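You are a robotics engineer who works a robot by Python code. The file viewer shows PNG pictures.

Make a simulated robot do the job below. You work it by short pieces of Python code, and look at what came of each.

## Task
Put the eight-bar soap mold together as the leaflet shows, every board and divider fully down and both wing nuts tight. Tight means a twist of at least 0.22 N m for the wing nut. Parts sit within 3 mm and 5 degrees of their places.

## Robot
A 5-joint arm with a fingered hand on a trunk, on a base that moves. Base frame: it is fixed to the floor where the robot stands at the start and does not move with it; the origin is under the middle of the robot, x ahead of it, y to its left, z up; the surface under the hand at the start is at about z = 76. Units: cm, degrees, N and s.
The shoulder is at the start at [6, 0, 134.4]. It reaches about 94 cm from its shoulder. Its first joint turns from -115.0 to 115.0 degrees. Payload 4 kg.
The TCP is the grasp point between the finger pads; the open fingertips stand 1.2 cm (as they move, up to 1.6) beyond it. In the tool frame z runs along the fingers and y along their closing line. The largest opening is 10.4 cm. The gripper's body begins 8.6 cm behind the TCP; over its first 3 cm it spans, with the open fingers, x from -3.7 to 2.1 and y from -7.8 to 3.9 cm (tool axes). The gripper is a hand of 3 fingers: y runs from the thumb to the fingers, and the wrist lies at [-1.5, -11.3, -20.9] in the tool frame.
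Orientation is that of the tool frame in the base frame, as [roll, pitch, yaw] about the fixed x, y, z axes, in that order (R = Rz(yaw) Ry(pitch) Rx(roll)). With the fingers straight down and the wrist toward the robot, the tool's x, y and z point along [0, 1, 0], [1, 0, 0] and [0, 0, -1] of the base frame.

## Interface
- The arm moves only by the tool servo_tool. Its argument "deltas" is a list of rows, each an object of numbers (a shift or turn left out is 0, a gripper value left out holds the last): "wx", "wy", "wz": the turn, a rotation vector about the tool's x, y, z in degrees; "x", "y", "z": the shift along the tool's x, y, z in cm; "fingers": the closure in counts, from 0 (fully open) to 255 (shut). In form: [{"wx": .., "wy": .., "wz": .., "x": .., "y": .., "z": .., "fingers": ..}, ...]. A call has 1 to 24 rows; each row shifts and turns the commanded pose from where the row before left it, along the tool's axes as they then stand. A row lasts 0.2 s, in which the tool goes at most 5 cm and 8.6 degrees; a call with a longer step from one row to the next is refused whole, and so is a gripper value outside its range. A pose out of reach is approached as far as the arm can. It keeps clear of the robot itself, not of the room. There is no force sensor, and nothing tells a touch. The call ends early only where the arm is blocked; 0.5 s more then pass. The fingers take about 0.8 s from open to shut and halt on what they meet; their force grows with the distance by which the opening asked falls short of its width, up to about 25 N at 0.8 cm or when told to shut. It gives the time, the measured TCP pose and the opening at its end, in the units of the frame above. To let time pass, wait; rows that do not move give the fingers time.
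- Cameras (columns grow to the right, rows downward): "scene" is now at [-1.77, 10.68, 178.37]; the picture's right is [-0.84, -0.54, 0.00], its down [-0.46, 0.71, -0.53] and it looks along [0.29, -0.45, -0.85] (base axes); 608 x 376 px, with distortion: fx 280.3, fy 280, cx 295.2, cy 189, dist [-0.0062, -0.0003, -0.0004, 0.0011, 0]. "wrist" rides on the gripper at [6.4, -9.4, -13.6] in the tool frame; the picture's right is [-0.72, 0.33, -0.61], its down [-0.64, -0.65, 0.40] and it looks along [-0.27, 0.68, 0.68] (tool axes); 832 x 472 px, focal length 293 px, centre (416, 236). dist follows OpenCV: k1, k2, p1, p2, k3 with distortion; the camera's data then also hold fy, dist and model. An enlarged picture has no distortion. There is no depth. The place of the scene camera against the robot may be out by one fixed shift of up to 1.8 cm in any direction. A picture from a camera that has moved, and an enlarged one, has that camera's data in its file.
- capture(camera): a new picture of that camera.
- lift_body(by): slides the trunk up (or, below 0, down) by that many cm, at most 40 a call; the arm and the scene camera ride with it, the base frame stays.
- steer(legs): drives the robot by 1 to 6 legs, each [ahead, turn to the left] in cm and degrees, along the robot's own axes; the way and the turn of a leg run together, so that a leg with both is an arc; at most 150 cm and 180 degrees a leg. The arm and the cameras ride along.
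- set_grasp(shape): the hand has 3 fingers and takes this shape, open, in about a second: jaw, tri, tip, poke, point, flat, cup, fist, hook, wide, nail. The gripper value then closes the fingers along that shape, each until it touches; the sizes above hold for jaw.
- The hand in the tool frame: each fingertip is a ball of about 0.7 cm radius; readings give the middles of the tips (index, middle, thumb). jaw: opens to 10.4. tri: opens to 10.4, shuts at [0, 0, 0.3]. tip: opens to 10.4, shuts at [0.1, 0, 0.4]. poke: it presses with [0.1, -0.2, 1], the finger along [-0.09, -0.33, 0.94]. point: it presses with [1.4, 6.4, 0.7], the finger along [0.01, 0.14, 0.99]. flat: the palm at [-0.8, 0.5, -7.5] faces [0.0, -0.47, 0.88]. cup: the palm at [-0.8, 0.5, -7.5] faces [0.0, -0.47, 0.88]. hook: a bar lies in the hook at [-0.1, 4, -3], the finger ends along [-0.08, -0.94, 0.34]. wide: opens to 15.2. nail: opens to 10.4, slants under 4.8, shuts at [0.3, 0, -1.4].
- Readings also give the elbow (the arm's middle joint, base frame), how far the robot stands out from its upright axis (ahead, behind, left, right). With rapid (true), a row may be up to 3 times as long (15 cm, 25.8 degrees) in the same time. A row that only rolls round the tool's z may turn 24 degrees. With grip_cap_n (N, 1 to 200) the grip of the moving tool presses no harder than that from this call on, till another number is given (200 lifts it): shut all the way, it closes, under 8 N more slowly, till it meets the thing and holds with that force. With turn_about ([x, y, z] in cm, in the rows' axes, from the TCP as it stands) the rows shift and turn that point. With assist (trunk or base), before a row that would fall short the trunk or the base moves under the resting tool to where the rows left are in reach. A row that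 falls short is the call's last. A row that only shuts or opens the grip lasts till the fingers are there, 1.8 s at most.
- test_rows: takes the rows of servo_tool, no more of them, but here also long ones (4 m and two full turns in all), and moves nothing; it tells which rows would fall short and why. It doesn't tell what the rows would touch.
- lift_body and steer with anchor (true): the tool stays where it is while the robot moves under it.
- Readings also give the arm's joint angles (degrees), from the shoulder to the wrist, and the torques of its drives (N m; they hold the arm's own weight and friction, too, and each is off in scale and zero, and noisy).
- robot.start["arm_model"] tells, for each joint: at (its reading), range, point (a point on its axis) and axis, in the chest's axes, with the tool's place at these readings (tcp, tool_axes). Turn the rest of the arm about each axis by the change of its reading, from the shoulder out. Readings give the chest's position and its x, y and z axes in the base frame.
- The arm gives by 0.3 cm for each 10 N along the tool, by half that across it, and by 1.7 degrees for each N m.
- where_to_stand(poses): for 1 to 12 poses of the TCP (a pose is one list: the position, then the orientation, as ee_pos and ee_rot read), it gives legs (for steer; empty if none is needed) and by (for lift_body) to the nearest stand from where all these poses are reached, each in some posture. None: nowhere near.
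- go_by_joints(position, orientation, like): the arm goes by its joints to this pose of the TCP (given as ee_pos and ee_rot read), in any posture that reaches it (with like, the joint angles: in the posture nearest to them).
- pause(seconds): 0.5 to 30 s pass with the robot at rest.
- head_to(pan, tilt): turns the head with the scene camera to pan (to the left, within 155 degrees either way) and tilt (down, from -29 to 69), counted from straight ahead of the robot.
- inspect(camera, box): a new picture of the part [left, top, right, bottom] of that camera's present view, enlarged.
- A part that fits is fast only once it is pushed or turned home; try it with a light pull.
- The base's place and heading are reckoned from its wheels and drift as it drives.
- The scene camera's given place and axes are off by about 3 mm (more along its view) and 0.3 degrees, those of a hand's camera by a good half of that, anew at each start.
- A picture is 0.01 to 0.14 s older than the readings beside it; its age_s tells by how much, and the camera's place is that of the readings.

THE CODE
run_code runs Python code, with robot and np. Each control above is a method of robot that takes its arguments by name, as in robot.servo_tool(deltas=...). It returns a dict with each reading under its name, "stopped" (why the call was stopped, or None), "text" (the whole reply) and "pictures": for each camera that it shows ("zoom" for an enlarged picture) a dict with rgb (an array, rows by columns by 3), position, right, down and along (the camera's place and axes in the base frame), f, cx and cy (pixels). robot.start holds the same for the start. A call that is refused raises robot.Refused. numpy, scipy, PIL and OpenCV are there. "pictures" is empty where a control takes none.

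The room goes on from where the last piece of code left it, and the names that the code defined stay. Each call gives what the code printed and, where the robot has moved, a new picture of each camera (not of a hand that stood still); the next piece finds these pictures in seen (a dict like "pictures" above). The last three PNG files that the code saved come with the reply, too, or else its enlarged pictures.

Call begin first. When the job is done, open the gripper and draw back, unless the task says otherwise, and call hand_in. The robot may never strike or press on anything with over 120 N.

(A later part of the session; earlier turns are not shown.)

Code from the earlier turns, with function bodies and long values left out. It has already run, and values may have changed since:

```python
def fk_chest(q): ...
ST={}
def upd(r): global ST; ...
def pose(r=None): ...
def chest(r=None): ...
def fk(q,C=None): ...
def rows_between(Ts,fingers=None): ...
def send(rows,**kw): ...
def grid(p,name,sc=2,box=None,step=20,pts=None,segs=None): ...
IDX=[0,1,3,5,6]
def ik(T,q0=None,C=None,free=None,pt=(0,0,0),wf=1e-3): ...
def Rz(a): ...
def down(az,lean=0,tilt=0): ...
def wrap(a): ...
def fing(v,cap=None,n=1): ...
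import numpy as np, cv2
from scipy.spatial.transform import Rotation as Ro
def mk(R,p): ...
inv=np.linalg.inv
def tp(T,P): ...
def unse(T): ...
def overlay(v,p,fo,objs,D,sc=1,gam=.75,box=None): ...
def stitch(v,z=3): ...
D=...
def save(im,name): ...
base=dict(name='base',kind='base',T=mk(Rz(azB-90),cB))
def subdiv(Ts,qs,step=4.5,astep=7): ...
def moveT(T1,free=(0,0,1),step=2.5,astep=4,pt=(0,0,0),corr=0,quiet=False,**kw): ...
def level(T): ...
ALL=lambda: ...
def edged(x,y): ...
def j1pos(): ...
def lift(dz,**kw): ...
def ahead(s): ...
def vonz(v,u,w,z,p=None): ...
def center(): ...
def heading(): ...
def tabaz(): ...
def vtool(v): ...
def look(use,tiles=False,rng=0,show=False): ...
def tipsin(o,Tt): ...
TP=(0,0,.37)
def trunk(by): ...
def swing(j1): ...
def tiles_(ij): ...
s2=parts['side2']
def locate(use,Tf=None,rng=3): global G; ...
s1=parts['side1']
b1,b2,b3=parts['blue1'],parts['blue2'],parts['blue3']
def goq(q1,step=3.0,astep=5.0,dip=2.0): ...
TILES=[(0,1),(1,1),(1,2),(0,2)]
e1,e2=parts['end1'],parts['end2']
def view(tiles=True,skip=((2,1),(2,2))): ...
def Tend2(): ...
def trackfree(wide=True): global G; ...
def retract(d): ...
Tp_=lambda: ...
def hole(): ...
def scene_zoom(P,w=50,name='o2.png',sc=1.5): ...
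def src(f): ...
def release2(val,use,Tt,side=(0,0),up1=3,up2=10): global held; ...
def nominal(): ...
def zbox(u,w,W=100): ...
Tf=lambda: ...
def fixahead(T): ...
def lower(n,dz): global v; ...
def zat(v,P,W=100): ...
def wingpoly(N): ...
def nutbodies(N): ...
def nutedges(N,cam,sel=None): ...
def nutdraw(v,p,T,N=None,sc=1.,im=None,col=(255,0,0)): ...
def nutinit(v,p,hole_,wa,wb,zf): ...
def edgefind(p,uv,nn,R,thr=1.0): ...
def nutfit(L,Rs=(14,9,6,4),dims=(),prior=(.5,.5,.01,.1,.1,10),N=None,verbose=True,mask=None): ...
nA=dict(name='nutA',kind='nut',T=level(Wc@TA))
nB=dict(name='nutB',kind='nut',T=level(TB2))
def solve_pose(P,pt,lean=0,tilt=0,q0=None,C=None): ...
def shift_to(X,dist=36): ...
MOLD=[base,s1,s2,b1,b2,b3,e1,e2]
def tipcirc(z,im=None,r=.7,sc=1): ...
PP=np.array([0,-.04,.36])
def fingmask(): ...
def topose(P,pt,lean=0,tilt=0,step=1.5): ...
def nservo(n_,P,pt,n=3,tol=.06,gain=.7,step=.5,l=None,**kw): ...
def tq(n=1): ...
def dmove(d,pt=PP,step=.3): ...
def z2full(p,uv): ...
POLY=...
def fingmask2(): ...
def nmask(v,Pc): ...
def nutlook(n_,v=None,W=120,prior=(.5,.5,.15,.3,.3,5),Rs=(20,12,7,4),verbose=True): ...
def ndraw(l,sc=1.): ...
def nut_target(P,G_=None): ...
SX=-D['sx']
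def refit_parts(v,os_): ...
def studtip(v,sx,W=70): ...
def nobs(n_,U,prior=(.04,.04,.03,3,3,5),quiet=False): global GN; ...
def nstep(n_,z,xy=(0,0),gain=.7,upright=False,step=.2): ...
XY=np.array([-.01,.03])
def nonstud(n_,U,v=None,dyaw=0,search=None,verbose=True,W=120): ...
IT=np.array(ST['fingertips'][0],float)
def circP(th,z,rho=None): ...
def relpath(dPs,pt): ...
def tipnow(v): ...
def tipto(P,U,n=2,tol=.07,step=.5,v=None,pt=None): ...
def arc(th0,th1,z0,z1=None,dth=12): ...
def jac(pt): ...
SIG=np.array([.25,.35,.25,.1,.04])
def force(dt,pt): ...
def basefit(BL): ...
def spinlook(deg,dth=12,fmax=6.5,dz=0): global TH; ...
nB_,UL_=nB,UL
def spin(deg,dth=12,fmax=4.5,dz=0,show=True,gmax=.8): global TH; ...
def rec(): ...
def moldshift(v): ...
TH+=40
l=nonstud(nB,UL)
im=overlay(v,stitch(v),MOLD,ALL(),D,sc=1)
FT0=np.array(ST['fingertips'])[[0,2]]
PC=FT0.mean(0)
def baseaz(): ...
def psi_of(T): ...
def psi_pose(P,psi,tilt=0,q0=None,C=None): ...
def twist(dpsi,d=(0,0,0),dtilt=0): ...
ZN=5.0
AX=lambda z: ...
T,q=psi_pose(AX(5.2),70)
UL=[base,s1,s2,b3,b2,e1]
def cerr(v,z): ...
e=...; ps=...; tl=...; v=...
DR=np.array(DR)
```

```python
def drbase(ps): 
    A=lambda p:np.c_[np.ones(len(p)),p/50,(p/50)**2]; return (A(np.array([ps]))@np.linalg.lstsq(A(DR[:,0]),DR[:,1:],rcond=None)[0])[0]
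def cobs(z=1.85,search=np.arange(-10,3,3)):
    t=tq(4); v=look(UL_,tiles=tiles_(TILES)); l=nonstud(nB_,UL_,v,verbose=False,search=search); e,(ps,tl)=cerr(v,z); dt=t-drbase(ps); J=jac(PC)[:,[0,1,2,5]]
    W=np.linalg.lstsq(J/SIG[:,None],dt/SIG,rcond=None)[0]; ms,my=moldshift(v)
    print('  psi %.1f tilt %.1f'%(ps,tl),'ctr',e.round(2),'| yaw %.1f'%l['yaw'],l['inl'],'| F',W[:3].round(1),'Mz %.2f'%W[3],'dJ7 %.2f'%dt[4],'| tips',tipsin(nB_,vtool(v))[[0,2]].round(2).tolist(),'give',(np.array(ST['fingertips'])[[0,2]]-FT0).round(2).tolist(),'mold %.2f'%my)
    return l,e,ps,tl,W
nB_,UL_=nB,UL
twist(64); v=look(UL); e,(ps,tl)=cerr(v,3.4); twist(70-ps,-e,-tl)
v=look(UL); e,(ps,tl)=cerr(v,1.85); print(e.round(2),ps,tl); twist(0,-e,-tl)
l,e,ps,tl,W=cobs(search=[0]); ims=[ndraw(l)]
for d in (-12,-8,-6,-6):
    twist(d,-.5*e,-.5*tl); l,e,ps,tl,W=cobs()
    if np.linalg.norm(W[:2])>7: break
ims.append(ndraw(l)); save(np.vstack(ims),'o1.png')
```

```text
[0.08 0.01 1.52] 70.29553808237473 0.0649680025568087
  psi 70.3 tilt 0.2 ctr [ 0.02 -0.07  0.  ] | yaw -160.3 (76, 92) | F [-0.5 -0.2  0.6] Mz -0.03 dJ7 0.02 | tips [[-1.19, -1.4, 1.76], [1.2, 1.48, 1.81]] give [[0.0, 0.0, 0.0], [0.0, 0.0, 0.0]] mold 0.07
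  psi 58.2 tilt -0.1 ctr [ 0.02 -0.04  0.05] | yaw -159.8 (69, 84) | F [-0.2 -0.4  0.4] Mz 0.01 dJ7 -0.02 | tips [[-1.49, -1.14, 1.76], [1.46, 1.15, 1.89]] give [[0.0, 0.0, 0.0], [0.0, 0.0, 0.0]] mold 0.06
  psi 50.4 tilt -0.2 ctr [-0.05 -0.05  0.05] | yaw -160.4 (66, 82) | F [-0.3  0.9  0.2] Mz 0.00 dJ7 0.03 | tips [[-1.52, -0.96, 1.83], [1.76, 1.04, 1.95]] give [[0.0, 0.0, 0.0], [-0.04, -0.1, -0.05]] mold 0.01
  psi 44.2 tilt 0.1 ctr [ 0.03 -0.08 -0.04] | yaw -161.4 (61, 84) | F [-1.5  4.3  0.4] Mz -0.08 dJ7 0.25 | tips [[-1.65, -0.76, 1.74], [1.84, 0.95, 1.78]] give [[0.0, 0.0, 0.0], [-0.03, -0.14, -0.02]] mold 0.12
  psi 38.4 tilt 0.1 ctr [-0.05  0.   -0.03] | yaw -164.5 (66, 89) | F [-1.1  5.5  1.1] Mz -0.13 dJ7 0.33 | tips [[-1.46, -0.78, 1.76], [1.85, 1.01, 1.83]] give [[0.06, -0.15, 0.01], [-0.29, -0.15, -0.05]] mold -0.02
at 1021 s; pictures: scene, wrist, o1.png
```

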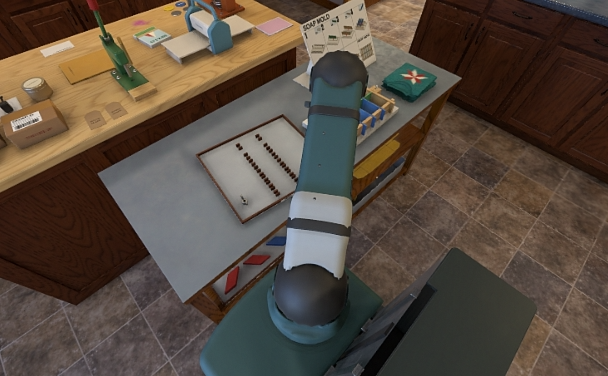

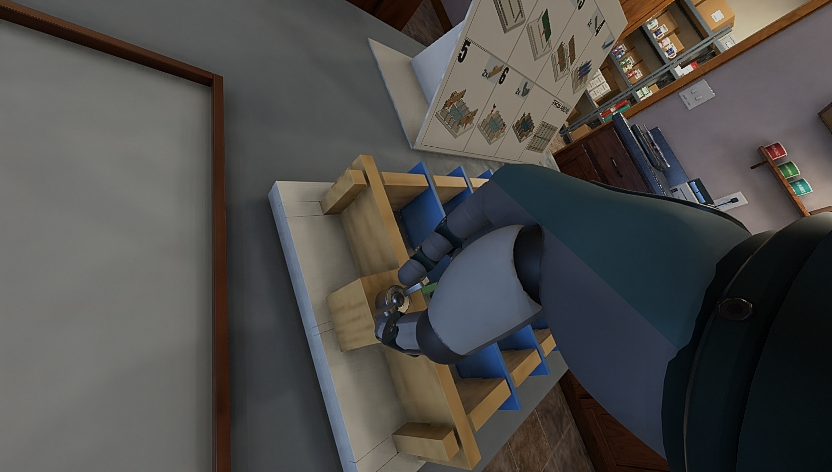

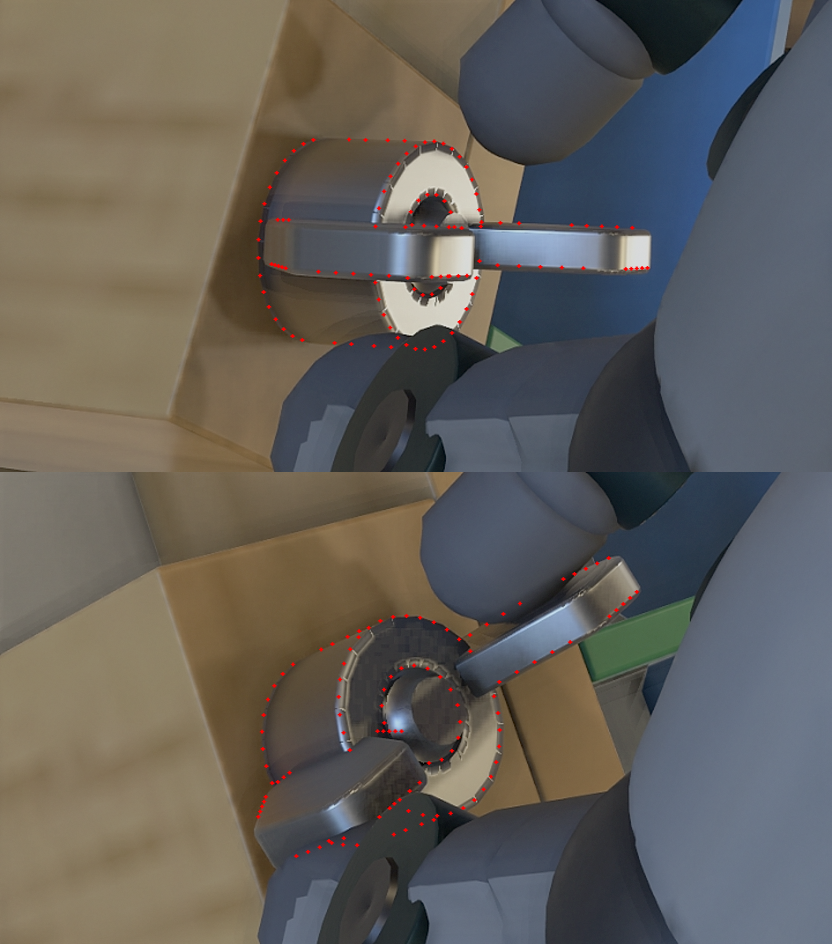

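```python
ims=[]
for d in (-3,-5,-5,-5):
    sh_=np.r_[-np.clip(W[:2]*.025,-.15,.15),-.5*e[2]]
    if not ims: sh_[0]+=.1
    twist(d,sh_,-.5*tl); l,e,ps,tl,W=cobs(); ims.append(ndraw(l))
    if np.linalg.norm(W[:2])>8: break
save(np.vstack(ims[-3:]),'o1.png')
```

```text
psi 35.3 tilt -0.1 ctr [ 0.07 -0.11  0.04] | yaw -164.6 (66, 88) | F [ 1.9 -0.9  2.1] Mz -0.14 dJ7 0.08 | tips [[-1.55, -0.64, 1.86], [1.96, 1.02, 1.82]] give [[0.15, -0.15, -0.02], [-0.2, -0.27, -0.04]] mold -0.08
  psi 30.5 tilt -0.3 ctr [ 0.04 -0.05  0.02] | yaw -165.2 (72, 94) | F [ 1.3 -0.1  0.5] Mz -0.19 dJ7 0.14 | tips [[-1.59, -0.58, 1.83], [1.94, 1.01, 1.75]] give [[0.15, -0.15, -0.02], [-0.41, -0.24, -0.06]] mold 0.01
  psi 25.6 tilt -0.0 ctr [ 0.02 -0.04 -0.02] | yaw -167.4 (76, 96) | F [ 1.1 -1.  -0.6] Mz -0.20 dJ7 0.11 | tips [[-1.72, -0.48, 1.58], [1.96, 0.93, 1.72]] give [[0.08, -0.12, 0.06], [-0.43, -0.28, -0.01]] mold -0.15
  psi 20.5 tilt -0.2 ctr [-0.01 -0.05  0.  ] | yaw -172.4 (60, 95) | F [ 0.5 -0.9 -0. ] Mz -0.25 dJ7 0.16 | tips [[-1.62, -0.54, 1.78], [2.0, 0.96, 1.63]] give [[0.12, -0.08, 0.05], [-0.49, -0.2, -0.01]] mold -0.06
at 1029 s; pictures: scene, wrist, o1.png
```

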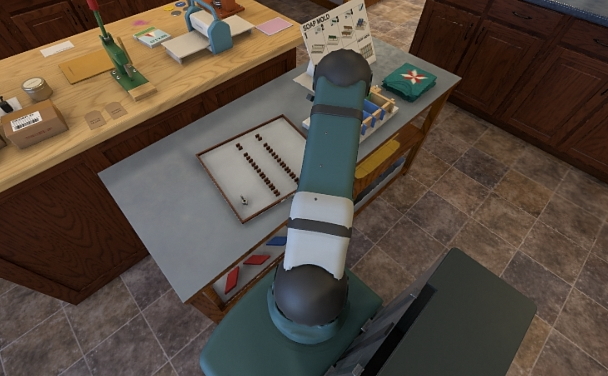

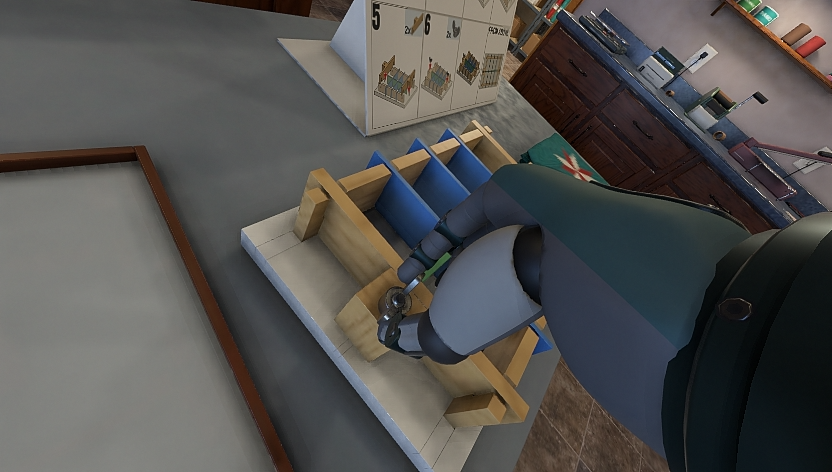

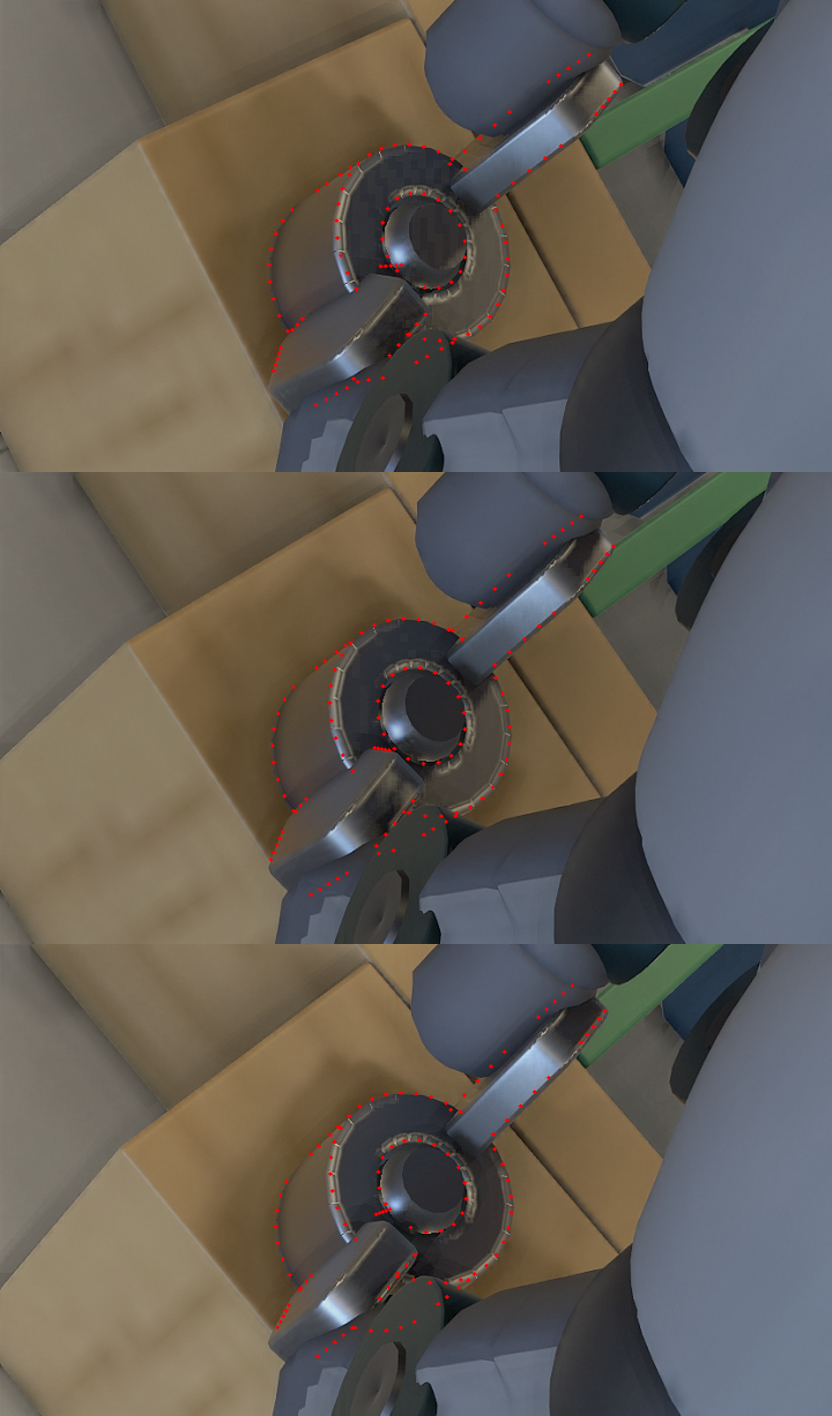

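```python
fing(211); l,e,ps,tl,W=cobs(); ims=[ndraw(l)]
for d in (-5,-5,-5,-4):
    sh_=np.r_[-np.clip(W[:2]*.025,-.15,.15),-.5*e[2]]
    twist(d,sh_,-.5*tl); l,e,ps,tl,W=cobs(); ims.append(ndraw(l))
    if np.linalg.norm(W[:2])>8 or W[3]<-.38 or wrap(l['yaw']+196)<0: break
save(np.vstack(ims[-3:]),'o1.png')
```

```text
psi 20.5 tilt -0.1 ctr [ 0.04 -0.04 -0.04] | yaw -172.8 (59, 81) | F [-0.3 -2.8 -0.1] Mz -0.24 dJ7 0.08 | tips [[-1.51, -0.47, 1.65], [1.51, 0.93, 1.74]] give [[0.1, -0.32, 0.02], [-0.52, 0.16, -0.11]] mold -0.06
Traceback (most recent call last):
  File "code163", line 4, in <module>
    twist(d,sh_,-.5*tl); l,e,ps,tl,W=cobs(); ims.append(ndraw(l))
                                     ~~~~^^
  File "code161", line 4, in cobs
    t=tq(4); v=look(UL_,tiles=tiles_(TILES)); l=nonstud(nB_,UL_,v,verbose=False,search=search); e,(ps,tl)=cerr(v,z); dt=t-drbase(ps); J=jac(PC)[:,[0,1,2,5]]
                                                ~~~~~~~^^^^^^^^^^^^^^^^^^^^^^^^^^^^^^^^^^^^^^^
  File "code149", line 14, in nonstud
    best.sort(reverse=True); n_['T']=n_['T']@se([0,0,best[0][2],0,0,best[0][1]])
                                                     ~~~~^^^
IndexError: list index out of range
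at 1034 s; pictures: scene, wrist, 2656_zoom.png, 2657_zoom.png, 2659_zoom.png
```

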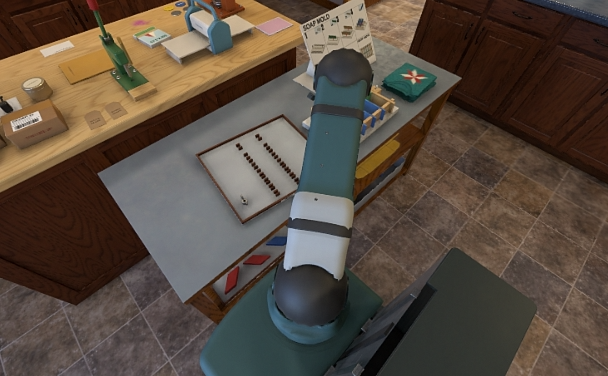

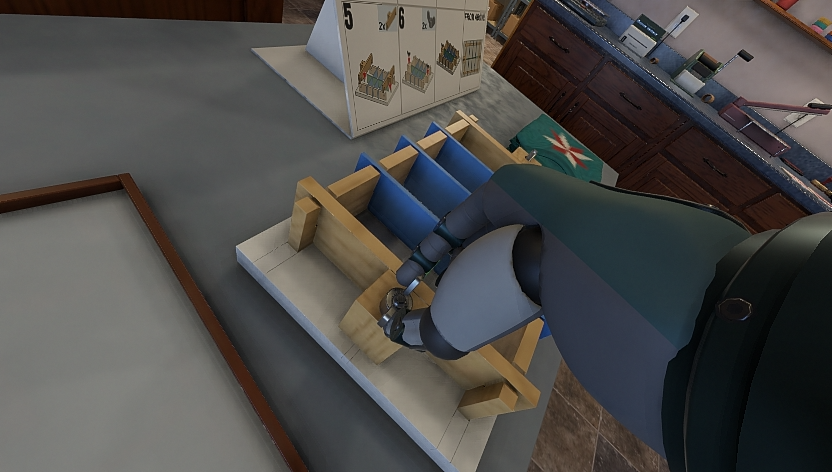

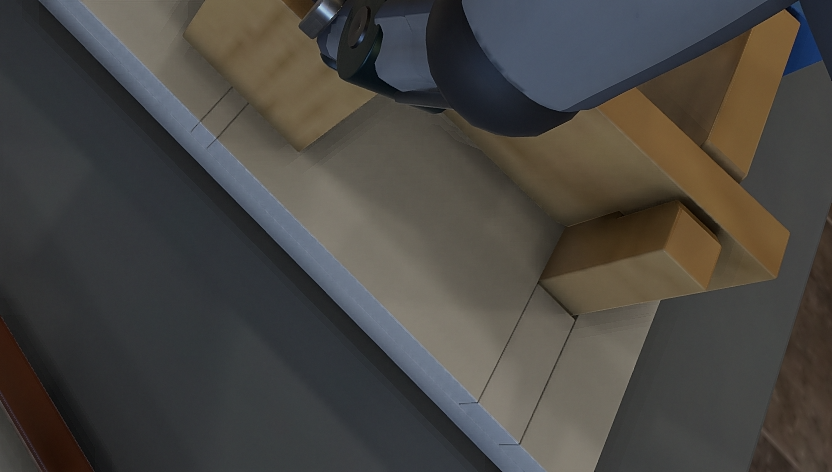

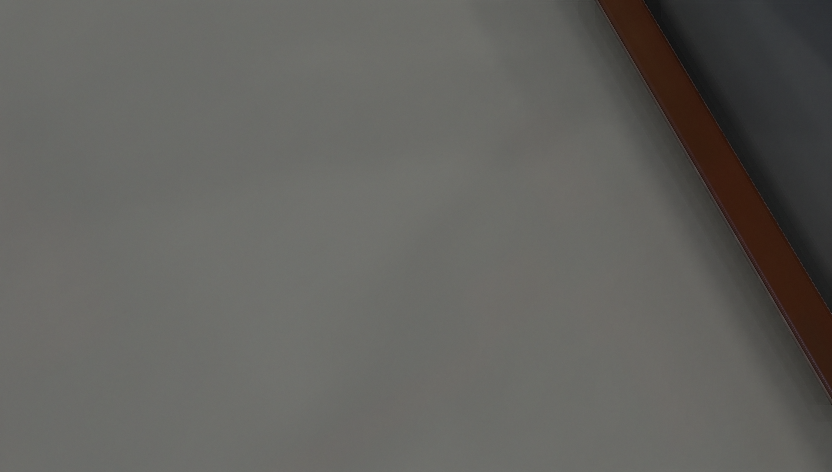

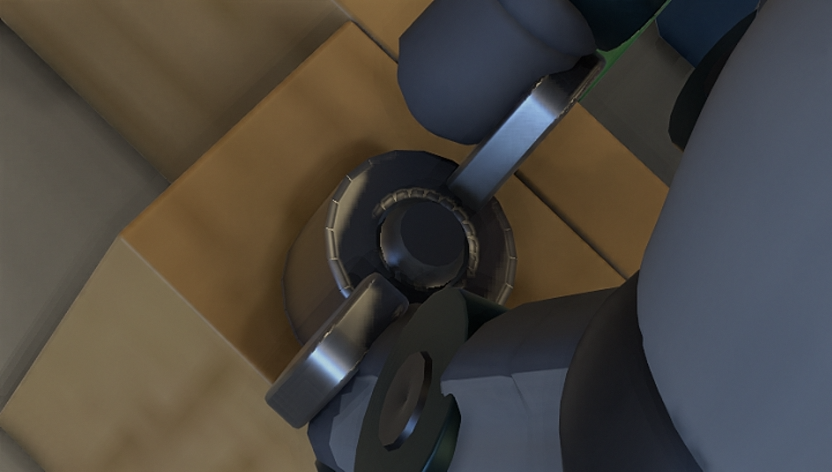

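```python
HOLD=[False]
def fingmask2():
    M=fingmask(); M4=cv2.resize(M,None,fx=4,fy=4,interpolation=cv2.INTER_NEAREST)
    if HOLD[0]:
        for q in POLY: cv2.fillPoly(M4,[np.round((q+.5)*4-.5).astype(np.int32)],1)
    return M4
l,e,ps,tl,W=cobs(); ims=[ndraw(l)]
for d in (-5,-5,-5):
    sh_=np.r_[-np.clip(W[:2]*.025,-.15,.15),-.5*e[2]]
    twist(d,sh_,-.5*tl); l,e,ps,tl,W=cobs(); ims.append(ndraw(l))
    if np.linalg.norm(W[:2])>8 or W[3]<-.38 or wrap(l['yaw']+196)<0: break
save(np.vstack(ims[-3:]),'o1.png')
```

```text
psi 15.6 tilt -0.0 ctr [ 0.01 -0.01 -0.  ] | yaw -177.8 (61, 77) | F [-1.1 -2.4 -0.7] Mz -0.29 dJ7 0.12 | tips [[-1.45, -0.5, 1.76], [1.57, 0.91, 1.74]] give [[0.1, -0.32, 0.02], [-0.52, 0.16, -0.11]] mold -0.02
  psi 10.7 tilt -0.1 ctr [ 0.09  0.05 -0.  ] | yaw 178.8 (51, 72) | F [-0.5 -0.3 -1.9] Mz -0.31 dJ7 0.19 | tips [[-1.61, -0.54, 1.65], [1.38, 0.92, 1.6]] give [[0.1, -0.32, 0.02], [-0.69, 0.2, -0.03]] mold -0.04
  psi 5.7 tilt -0.1 ctr [0.06 0.05 0.01] | yaw 173.4 (50, 70) | F [-1.9 -3.  -1.8] Mz -0.41 dJ7 0.15 | tips [[-1.54, -0.55, 1.71], [1.35, 0.92, 1.64]] give [[0.1, -0.32, 0.02], [-0.68, 0.29, -0.12]] mold -0.03
at 1038 s; pictures: scene, wrist, o1.png
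```

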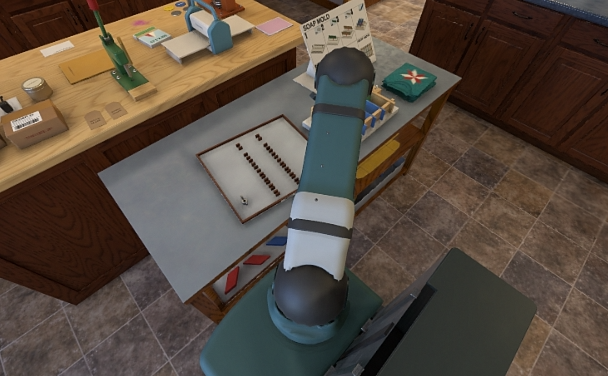

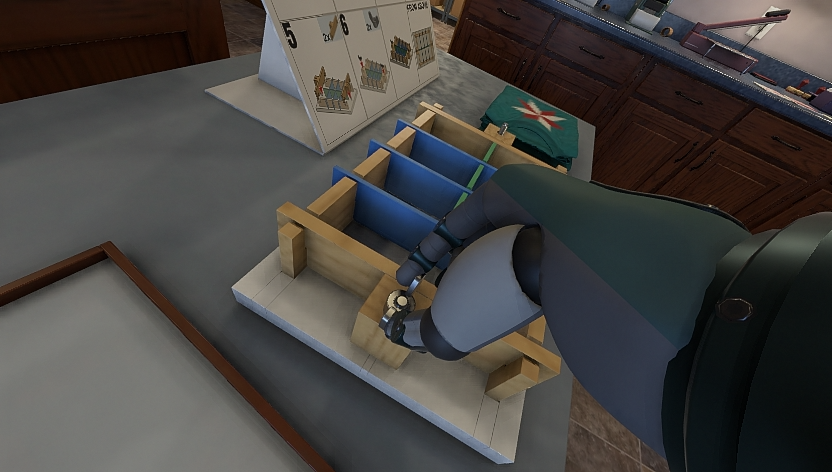

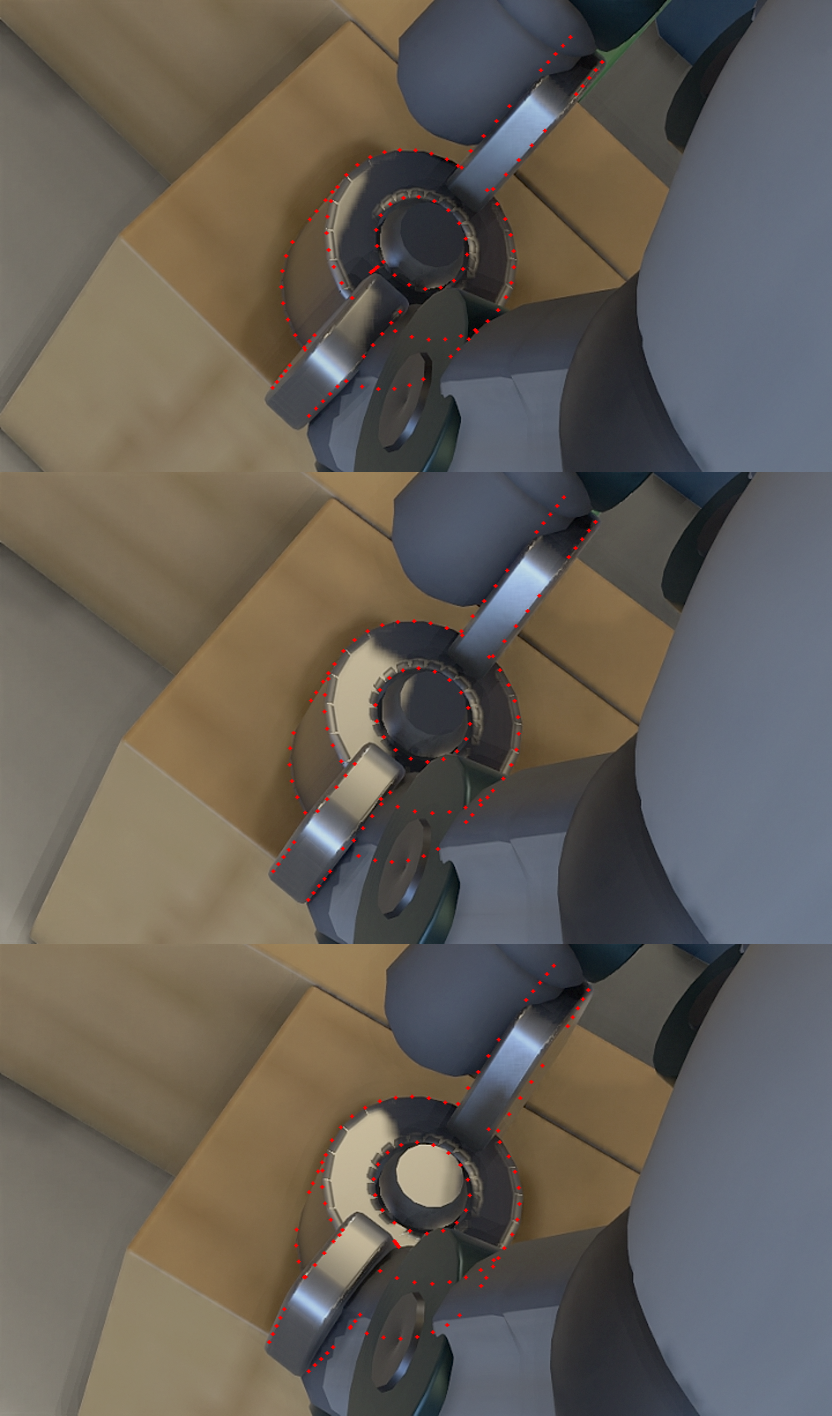

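```python
twist(-3.5,np.r_[-np.clip(W[:2]*.025,-.15,.15),-.5*e[2]],-.5*tl); l,e,ps,tl,W=cobs()
twist(18); fing(175); twist(12); l,e,ps,tl,W=cobs(search=np.arange(-4,5,2))
twist(0,(0,0,7)); v=look(UL,tiles=tiles_(TILES)); l=nonstud(nB,UL,v); YB1=l['yaw']; save(ndraw(l,1.5),'o1.png')
```

```text
psi 2.3 tilt -0.0 ctr [0.08 0.08 0.02] | yaw 169.6 (39, 62) | F [-2.2 -2.3 -2.9] Mz -0.45 dJ7 0.15 | tips [[-1.53, -0.6, 1.72], [1.34, 0.89, 1.59]] give [[0.1, -0.32, 0.02], [-0.68, 0.29, -0.12]] mold 0.02
  psi 31.7 tilt 0.1 ctr [ 0.08  0.12 -0.07] | yaw 170.3 (65, 86) | F [-0.4 -0.3  0.4] Mz -0.01 dJ7 0.01 | tips [[-1.76, -1.64, 1.6], [1.67, 1.45, 1.58]] give [[-0.03, 0.38, -0.01], [-0.05, -0.5, 0.06]] mold -0.03
  nut [-0.01 -0.02  5.08] tilt [ 0.3 -0.1] yaw 170.0 (83, 110) tq [ -0.29 -20.54  -5.86  -0.64   0.04]
at 1049 s; pictures: scene, wrist, o1.png
```

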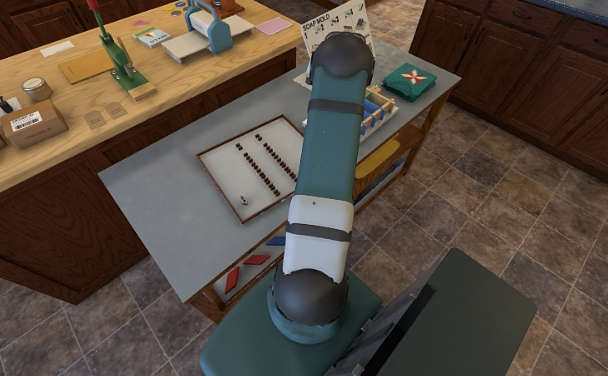

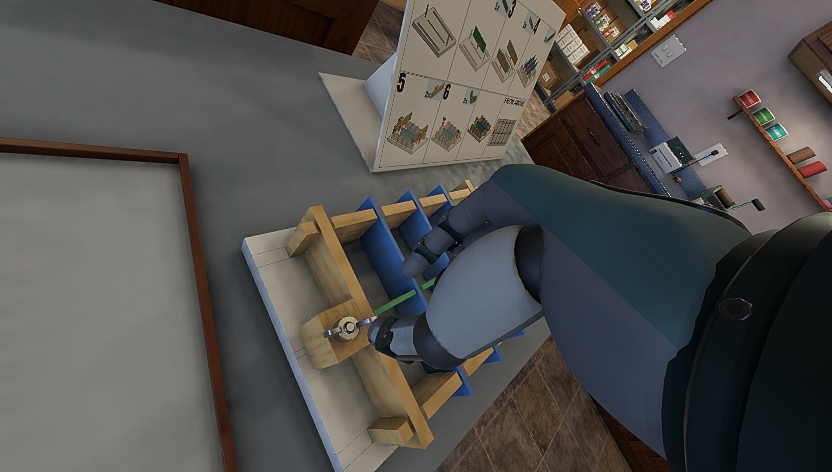

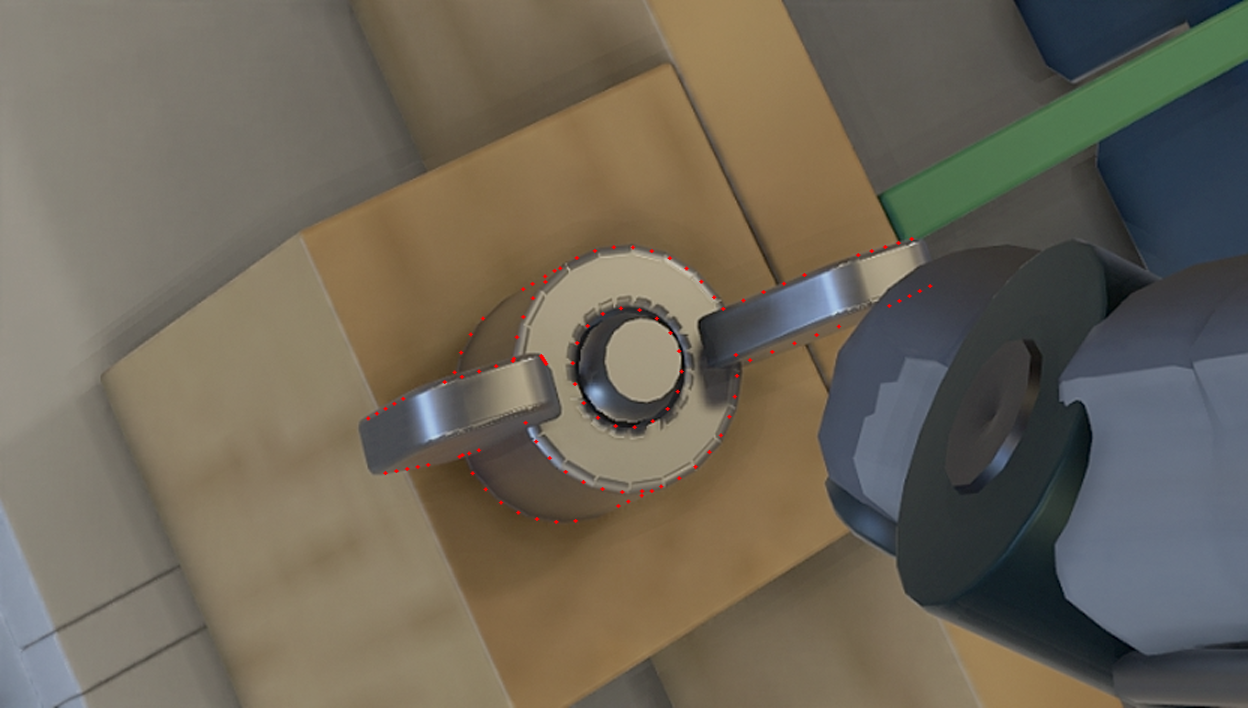

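```python
trunk(14); q=np.array(ST['joint angles']); goq([q[0],38,0,110,0,0,0],step=2,dip=6); swing(0); print(ST['ee_pos'])
shift_to(-11,dist=36); upd(robot.head_to(pan=40,tilt=55))
T,q,e=solve_pose(tp(base['T'],[-15,-2,26])[0],TP); print(q[IDX].round(1),e); swing(q[0]); goq(q,step=2,dip=3)
v=locate(MOLD,rng=3.5)
im=overlay(v,stitch(v),MOLD,ALL(),D,sc=1)
for n_ in (nA,nB): nutdraw(v,stitch(v),n_['T'],im=im,col=(0,255,0))
save(im[:,0:1700],'o1.png')
print('j1',tp(inv(base['T']),j1pos()).round(1),wrap(heading()-tabaz()),edged(*center()[:2]),unse(inv(base['T'])@nA['T']).round(2))
```

```text
[58.1, -10.47, 101.64]
  drove -6.94 [-8.12, 6.02, -15.4] None
  turned -90.96 [-8.29, 6.65, -108.2] None
  drove 61.01 [-26.76, -50.51, -108.5] None
  turned 92.22 [-26.94, -50.77, -15.2] None
  drove 7.35 [-19.93, -52.91, -15.0] None
[ -1.4  20.7 138.9 -16.7   0. ] 3.023508936109466e-09
  coarse [-1.75 -0.5   0.    0.    0.    0.6 ] score 2.74
  coarse [ 0.   0.1 -0.1  0.   0.   0.4] score 3.11
  fit base inl 115/170 med 0.49
  fit side1 inl 91/92 med 0.28
  fit side2 inl 119/131 med 0.31
  fit blue1 inl 62/66 med 0.40
  fit blue2 inl 59/63 med 0.29
  fit blue3 inl 84/92 med 0.70
  fit end1 inl 174/211 med 0.41
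  fit end2 inl 97/111 med 0.43
  d base [-0.009 -0.023 -0.004 -0.063  0.074 -0.113] sd [0.007 0.009 0.015 0.084 0.05  0.025]
  reloc shift [-1.76 -0.42 -0.1  -0.    0.    0.89]
j1 [[-11.1 -44.1  48.9]] 0.47853655910509474 35.74830982849115 [-58.71  -1.76  -1.81   0.     0.    80.55]
at 1078 s; pictures: scene, wrist, o1.png
```

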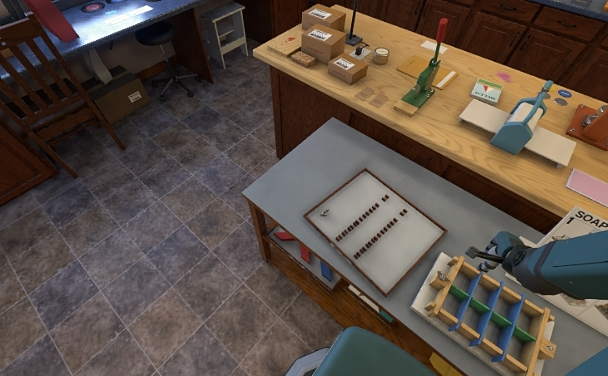

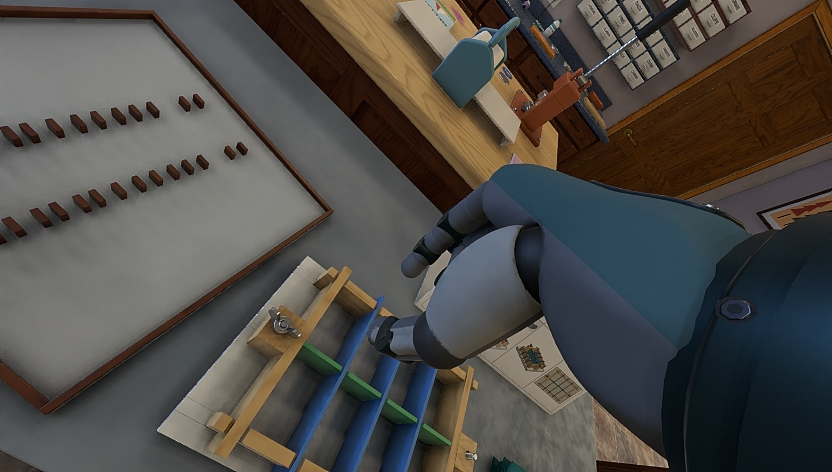

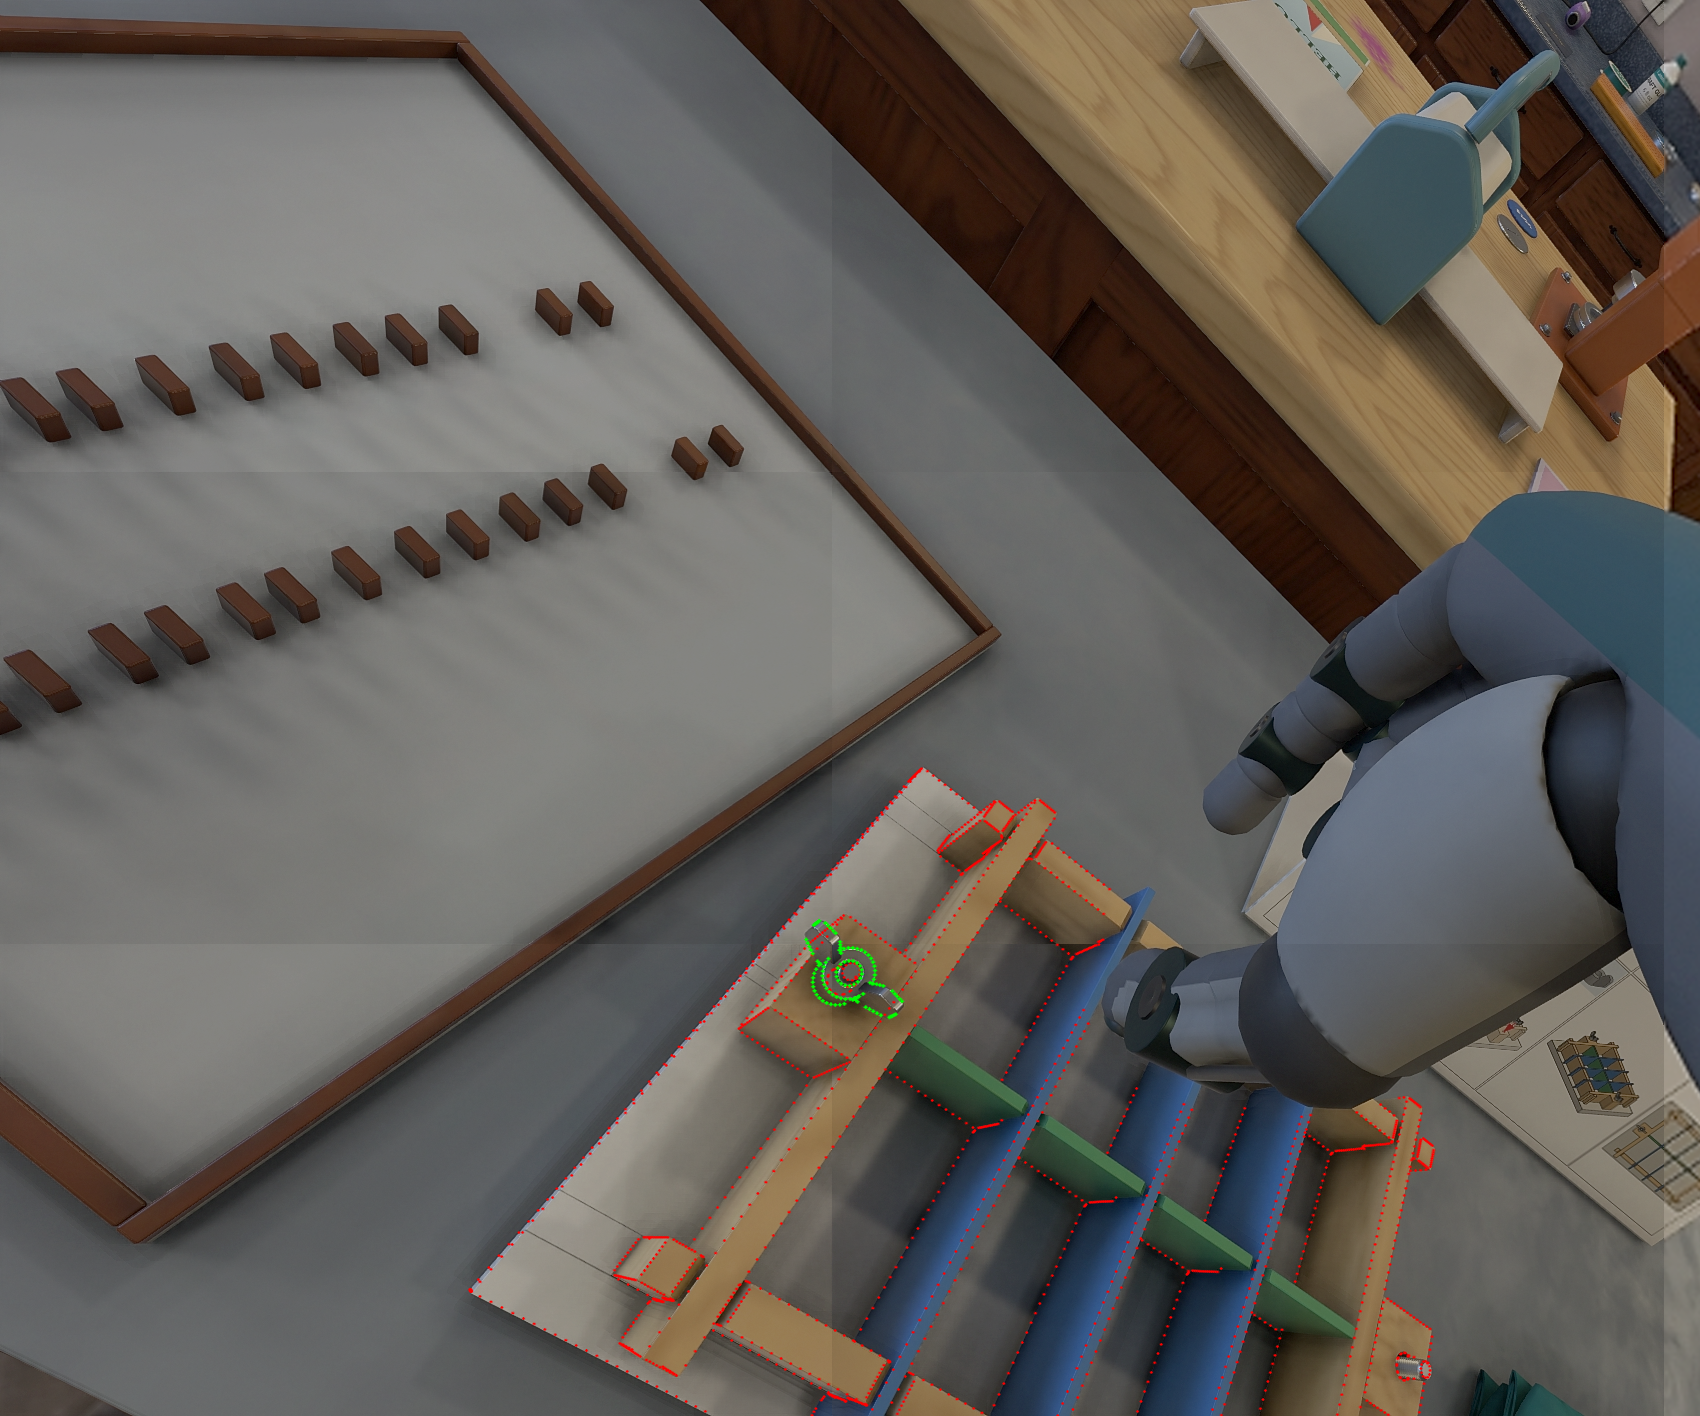

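```python
fing(180,cap=8); fing(180); LN=-6
T,q,e=solve_pose(tp(nA['T'],[0,0,26])[0],PP,LN); print(q[IDX].round(1),e); goq(q,step=2,dip=4); trunk(112-ST['chest position'][2])
topose(tp(nA['T'],[0,0,10.5])[0],PP,LN)
v=view(False); p=zat(v,tp(nA['T'],[0,0,1.2]),200)
save(grid(dict(p,rgb=nutdraw(v,p,nA['T'])),None,1.5,step=50),'o1.png')
```

```text
[-48.2  45.   94.9   2.6  -9.9] 7.575285278711854e-10
at 1088 s; pictures: scene, wrist, o1.png
```

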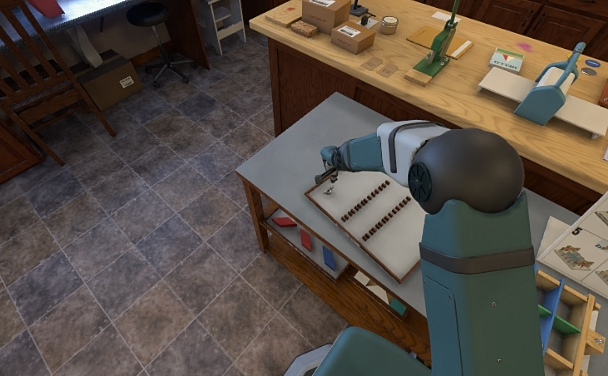

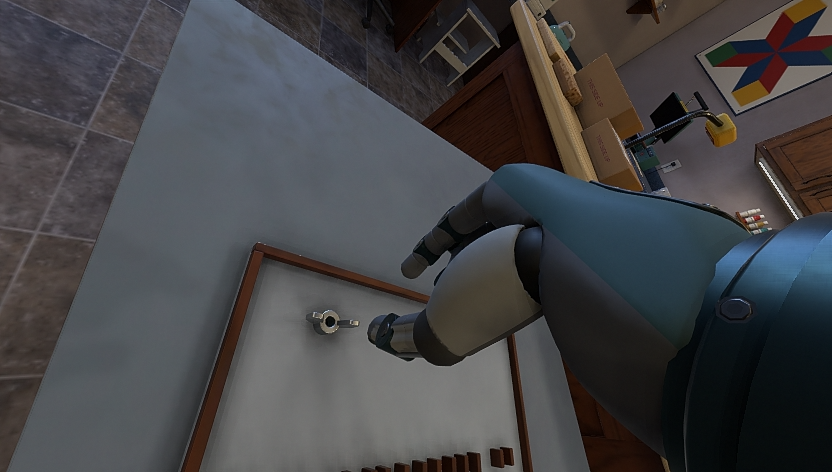

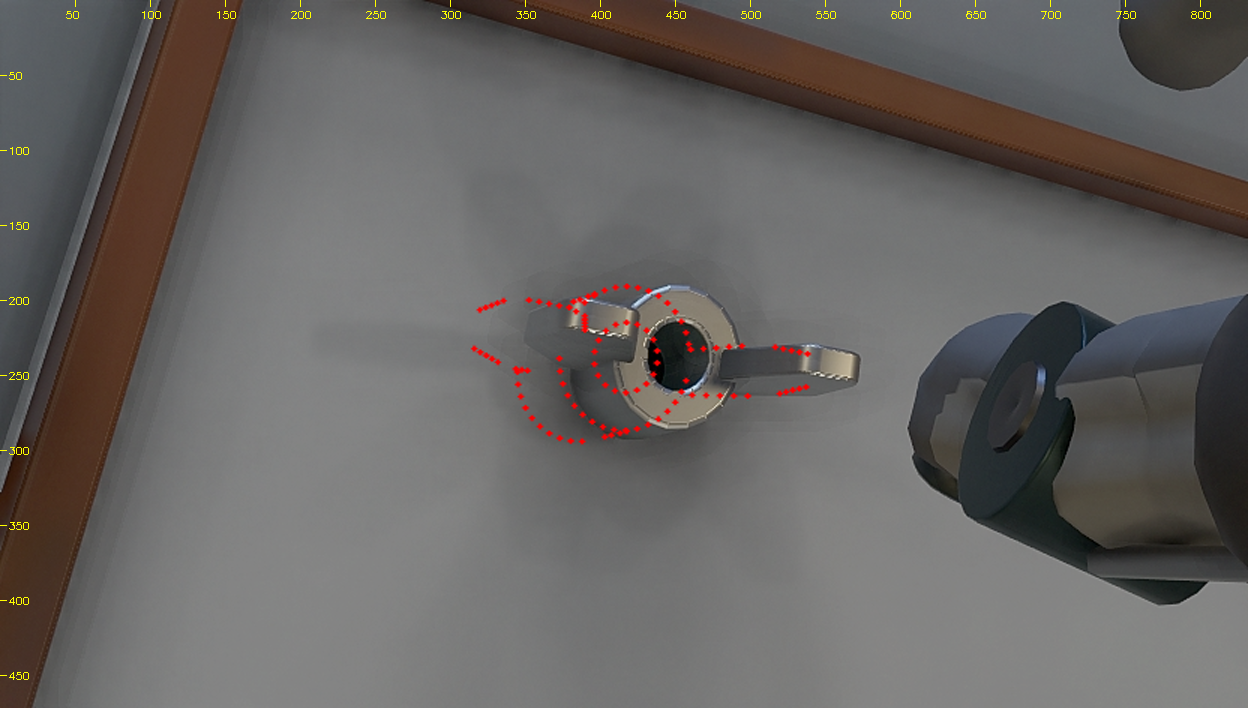

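```python
c=vonz(v,452,237,nA['T'][2,3]+1.2,p); nA['T']=level(nA['T']); nA['T'][:2,3]=c[:2]
l=nutlook(nA,v); ims=[]
for h in (6.5,3.2):
    topose(tp(nA['T'],[0,0,h])[0],PP,LN,step=1.); l=nutlook(nA,Rs=(30,20,12,7,4)); print(nA['T'][:3,3].round(2),tp(inv(nA['T'])@vtool(l['v']),PP).round(2)); ims.append(ndraw(l))
    if l['inl'][0]<.6*l['inl'][1]: break
save(np.vstack(ims),'o1.png'); print(tipsin(nA,pose()).round(2),ST['joint angles'])
```

```text
nut (99, 109) d [-0.02 -0.01  0.02 -0.08  0.16 -0.53] sd [0.03 0.01 0.07 0.19 0.23 0.14]
  nut (86, 104) d [-0.13 -0.01 -0.08 -0.26  0.    0.19] sd [0.03 0.01 0.05 0.17 0.22 0.13]
[ 39.23 -18.59  76.23] [[0.23 0.05 6.59]]
  nut (64, 88) d [ 0.02 -0.06  0.03 -0.16  0.04  0.23] sd [0.03 0.02 0.05 0.2  0.22 0.15]
[ 39.22 -18.66  76.26] [[0.07 0.04 3.09]]
[[ 0.88  2.14  3.03]
 [ 0.1  -0.39  8.17]
 [-1.07 -1.93  3.12]] [-47.9, 55.5, 0.0, 91.0, 0.0, -3.7, -10.1]
at 1091 s; pictures: scene, wrist, o1.png
```

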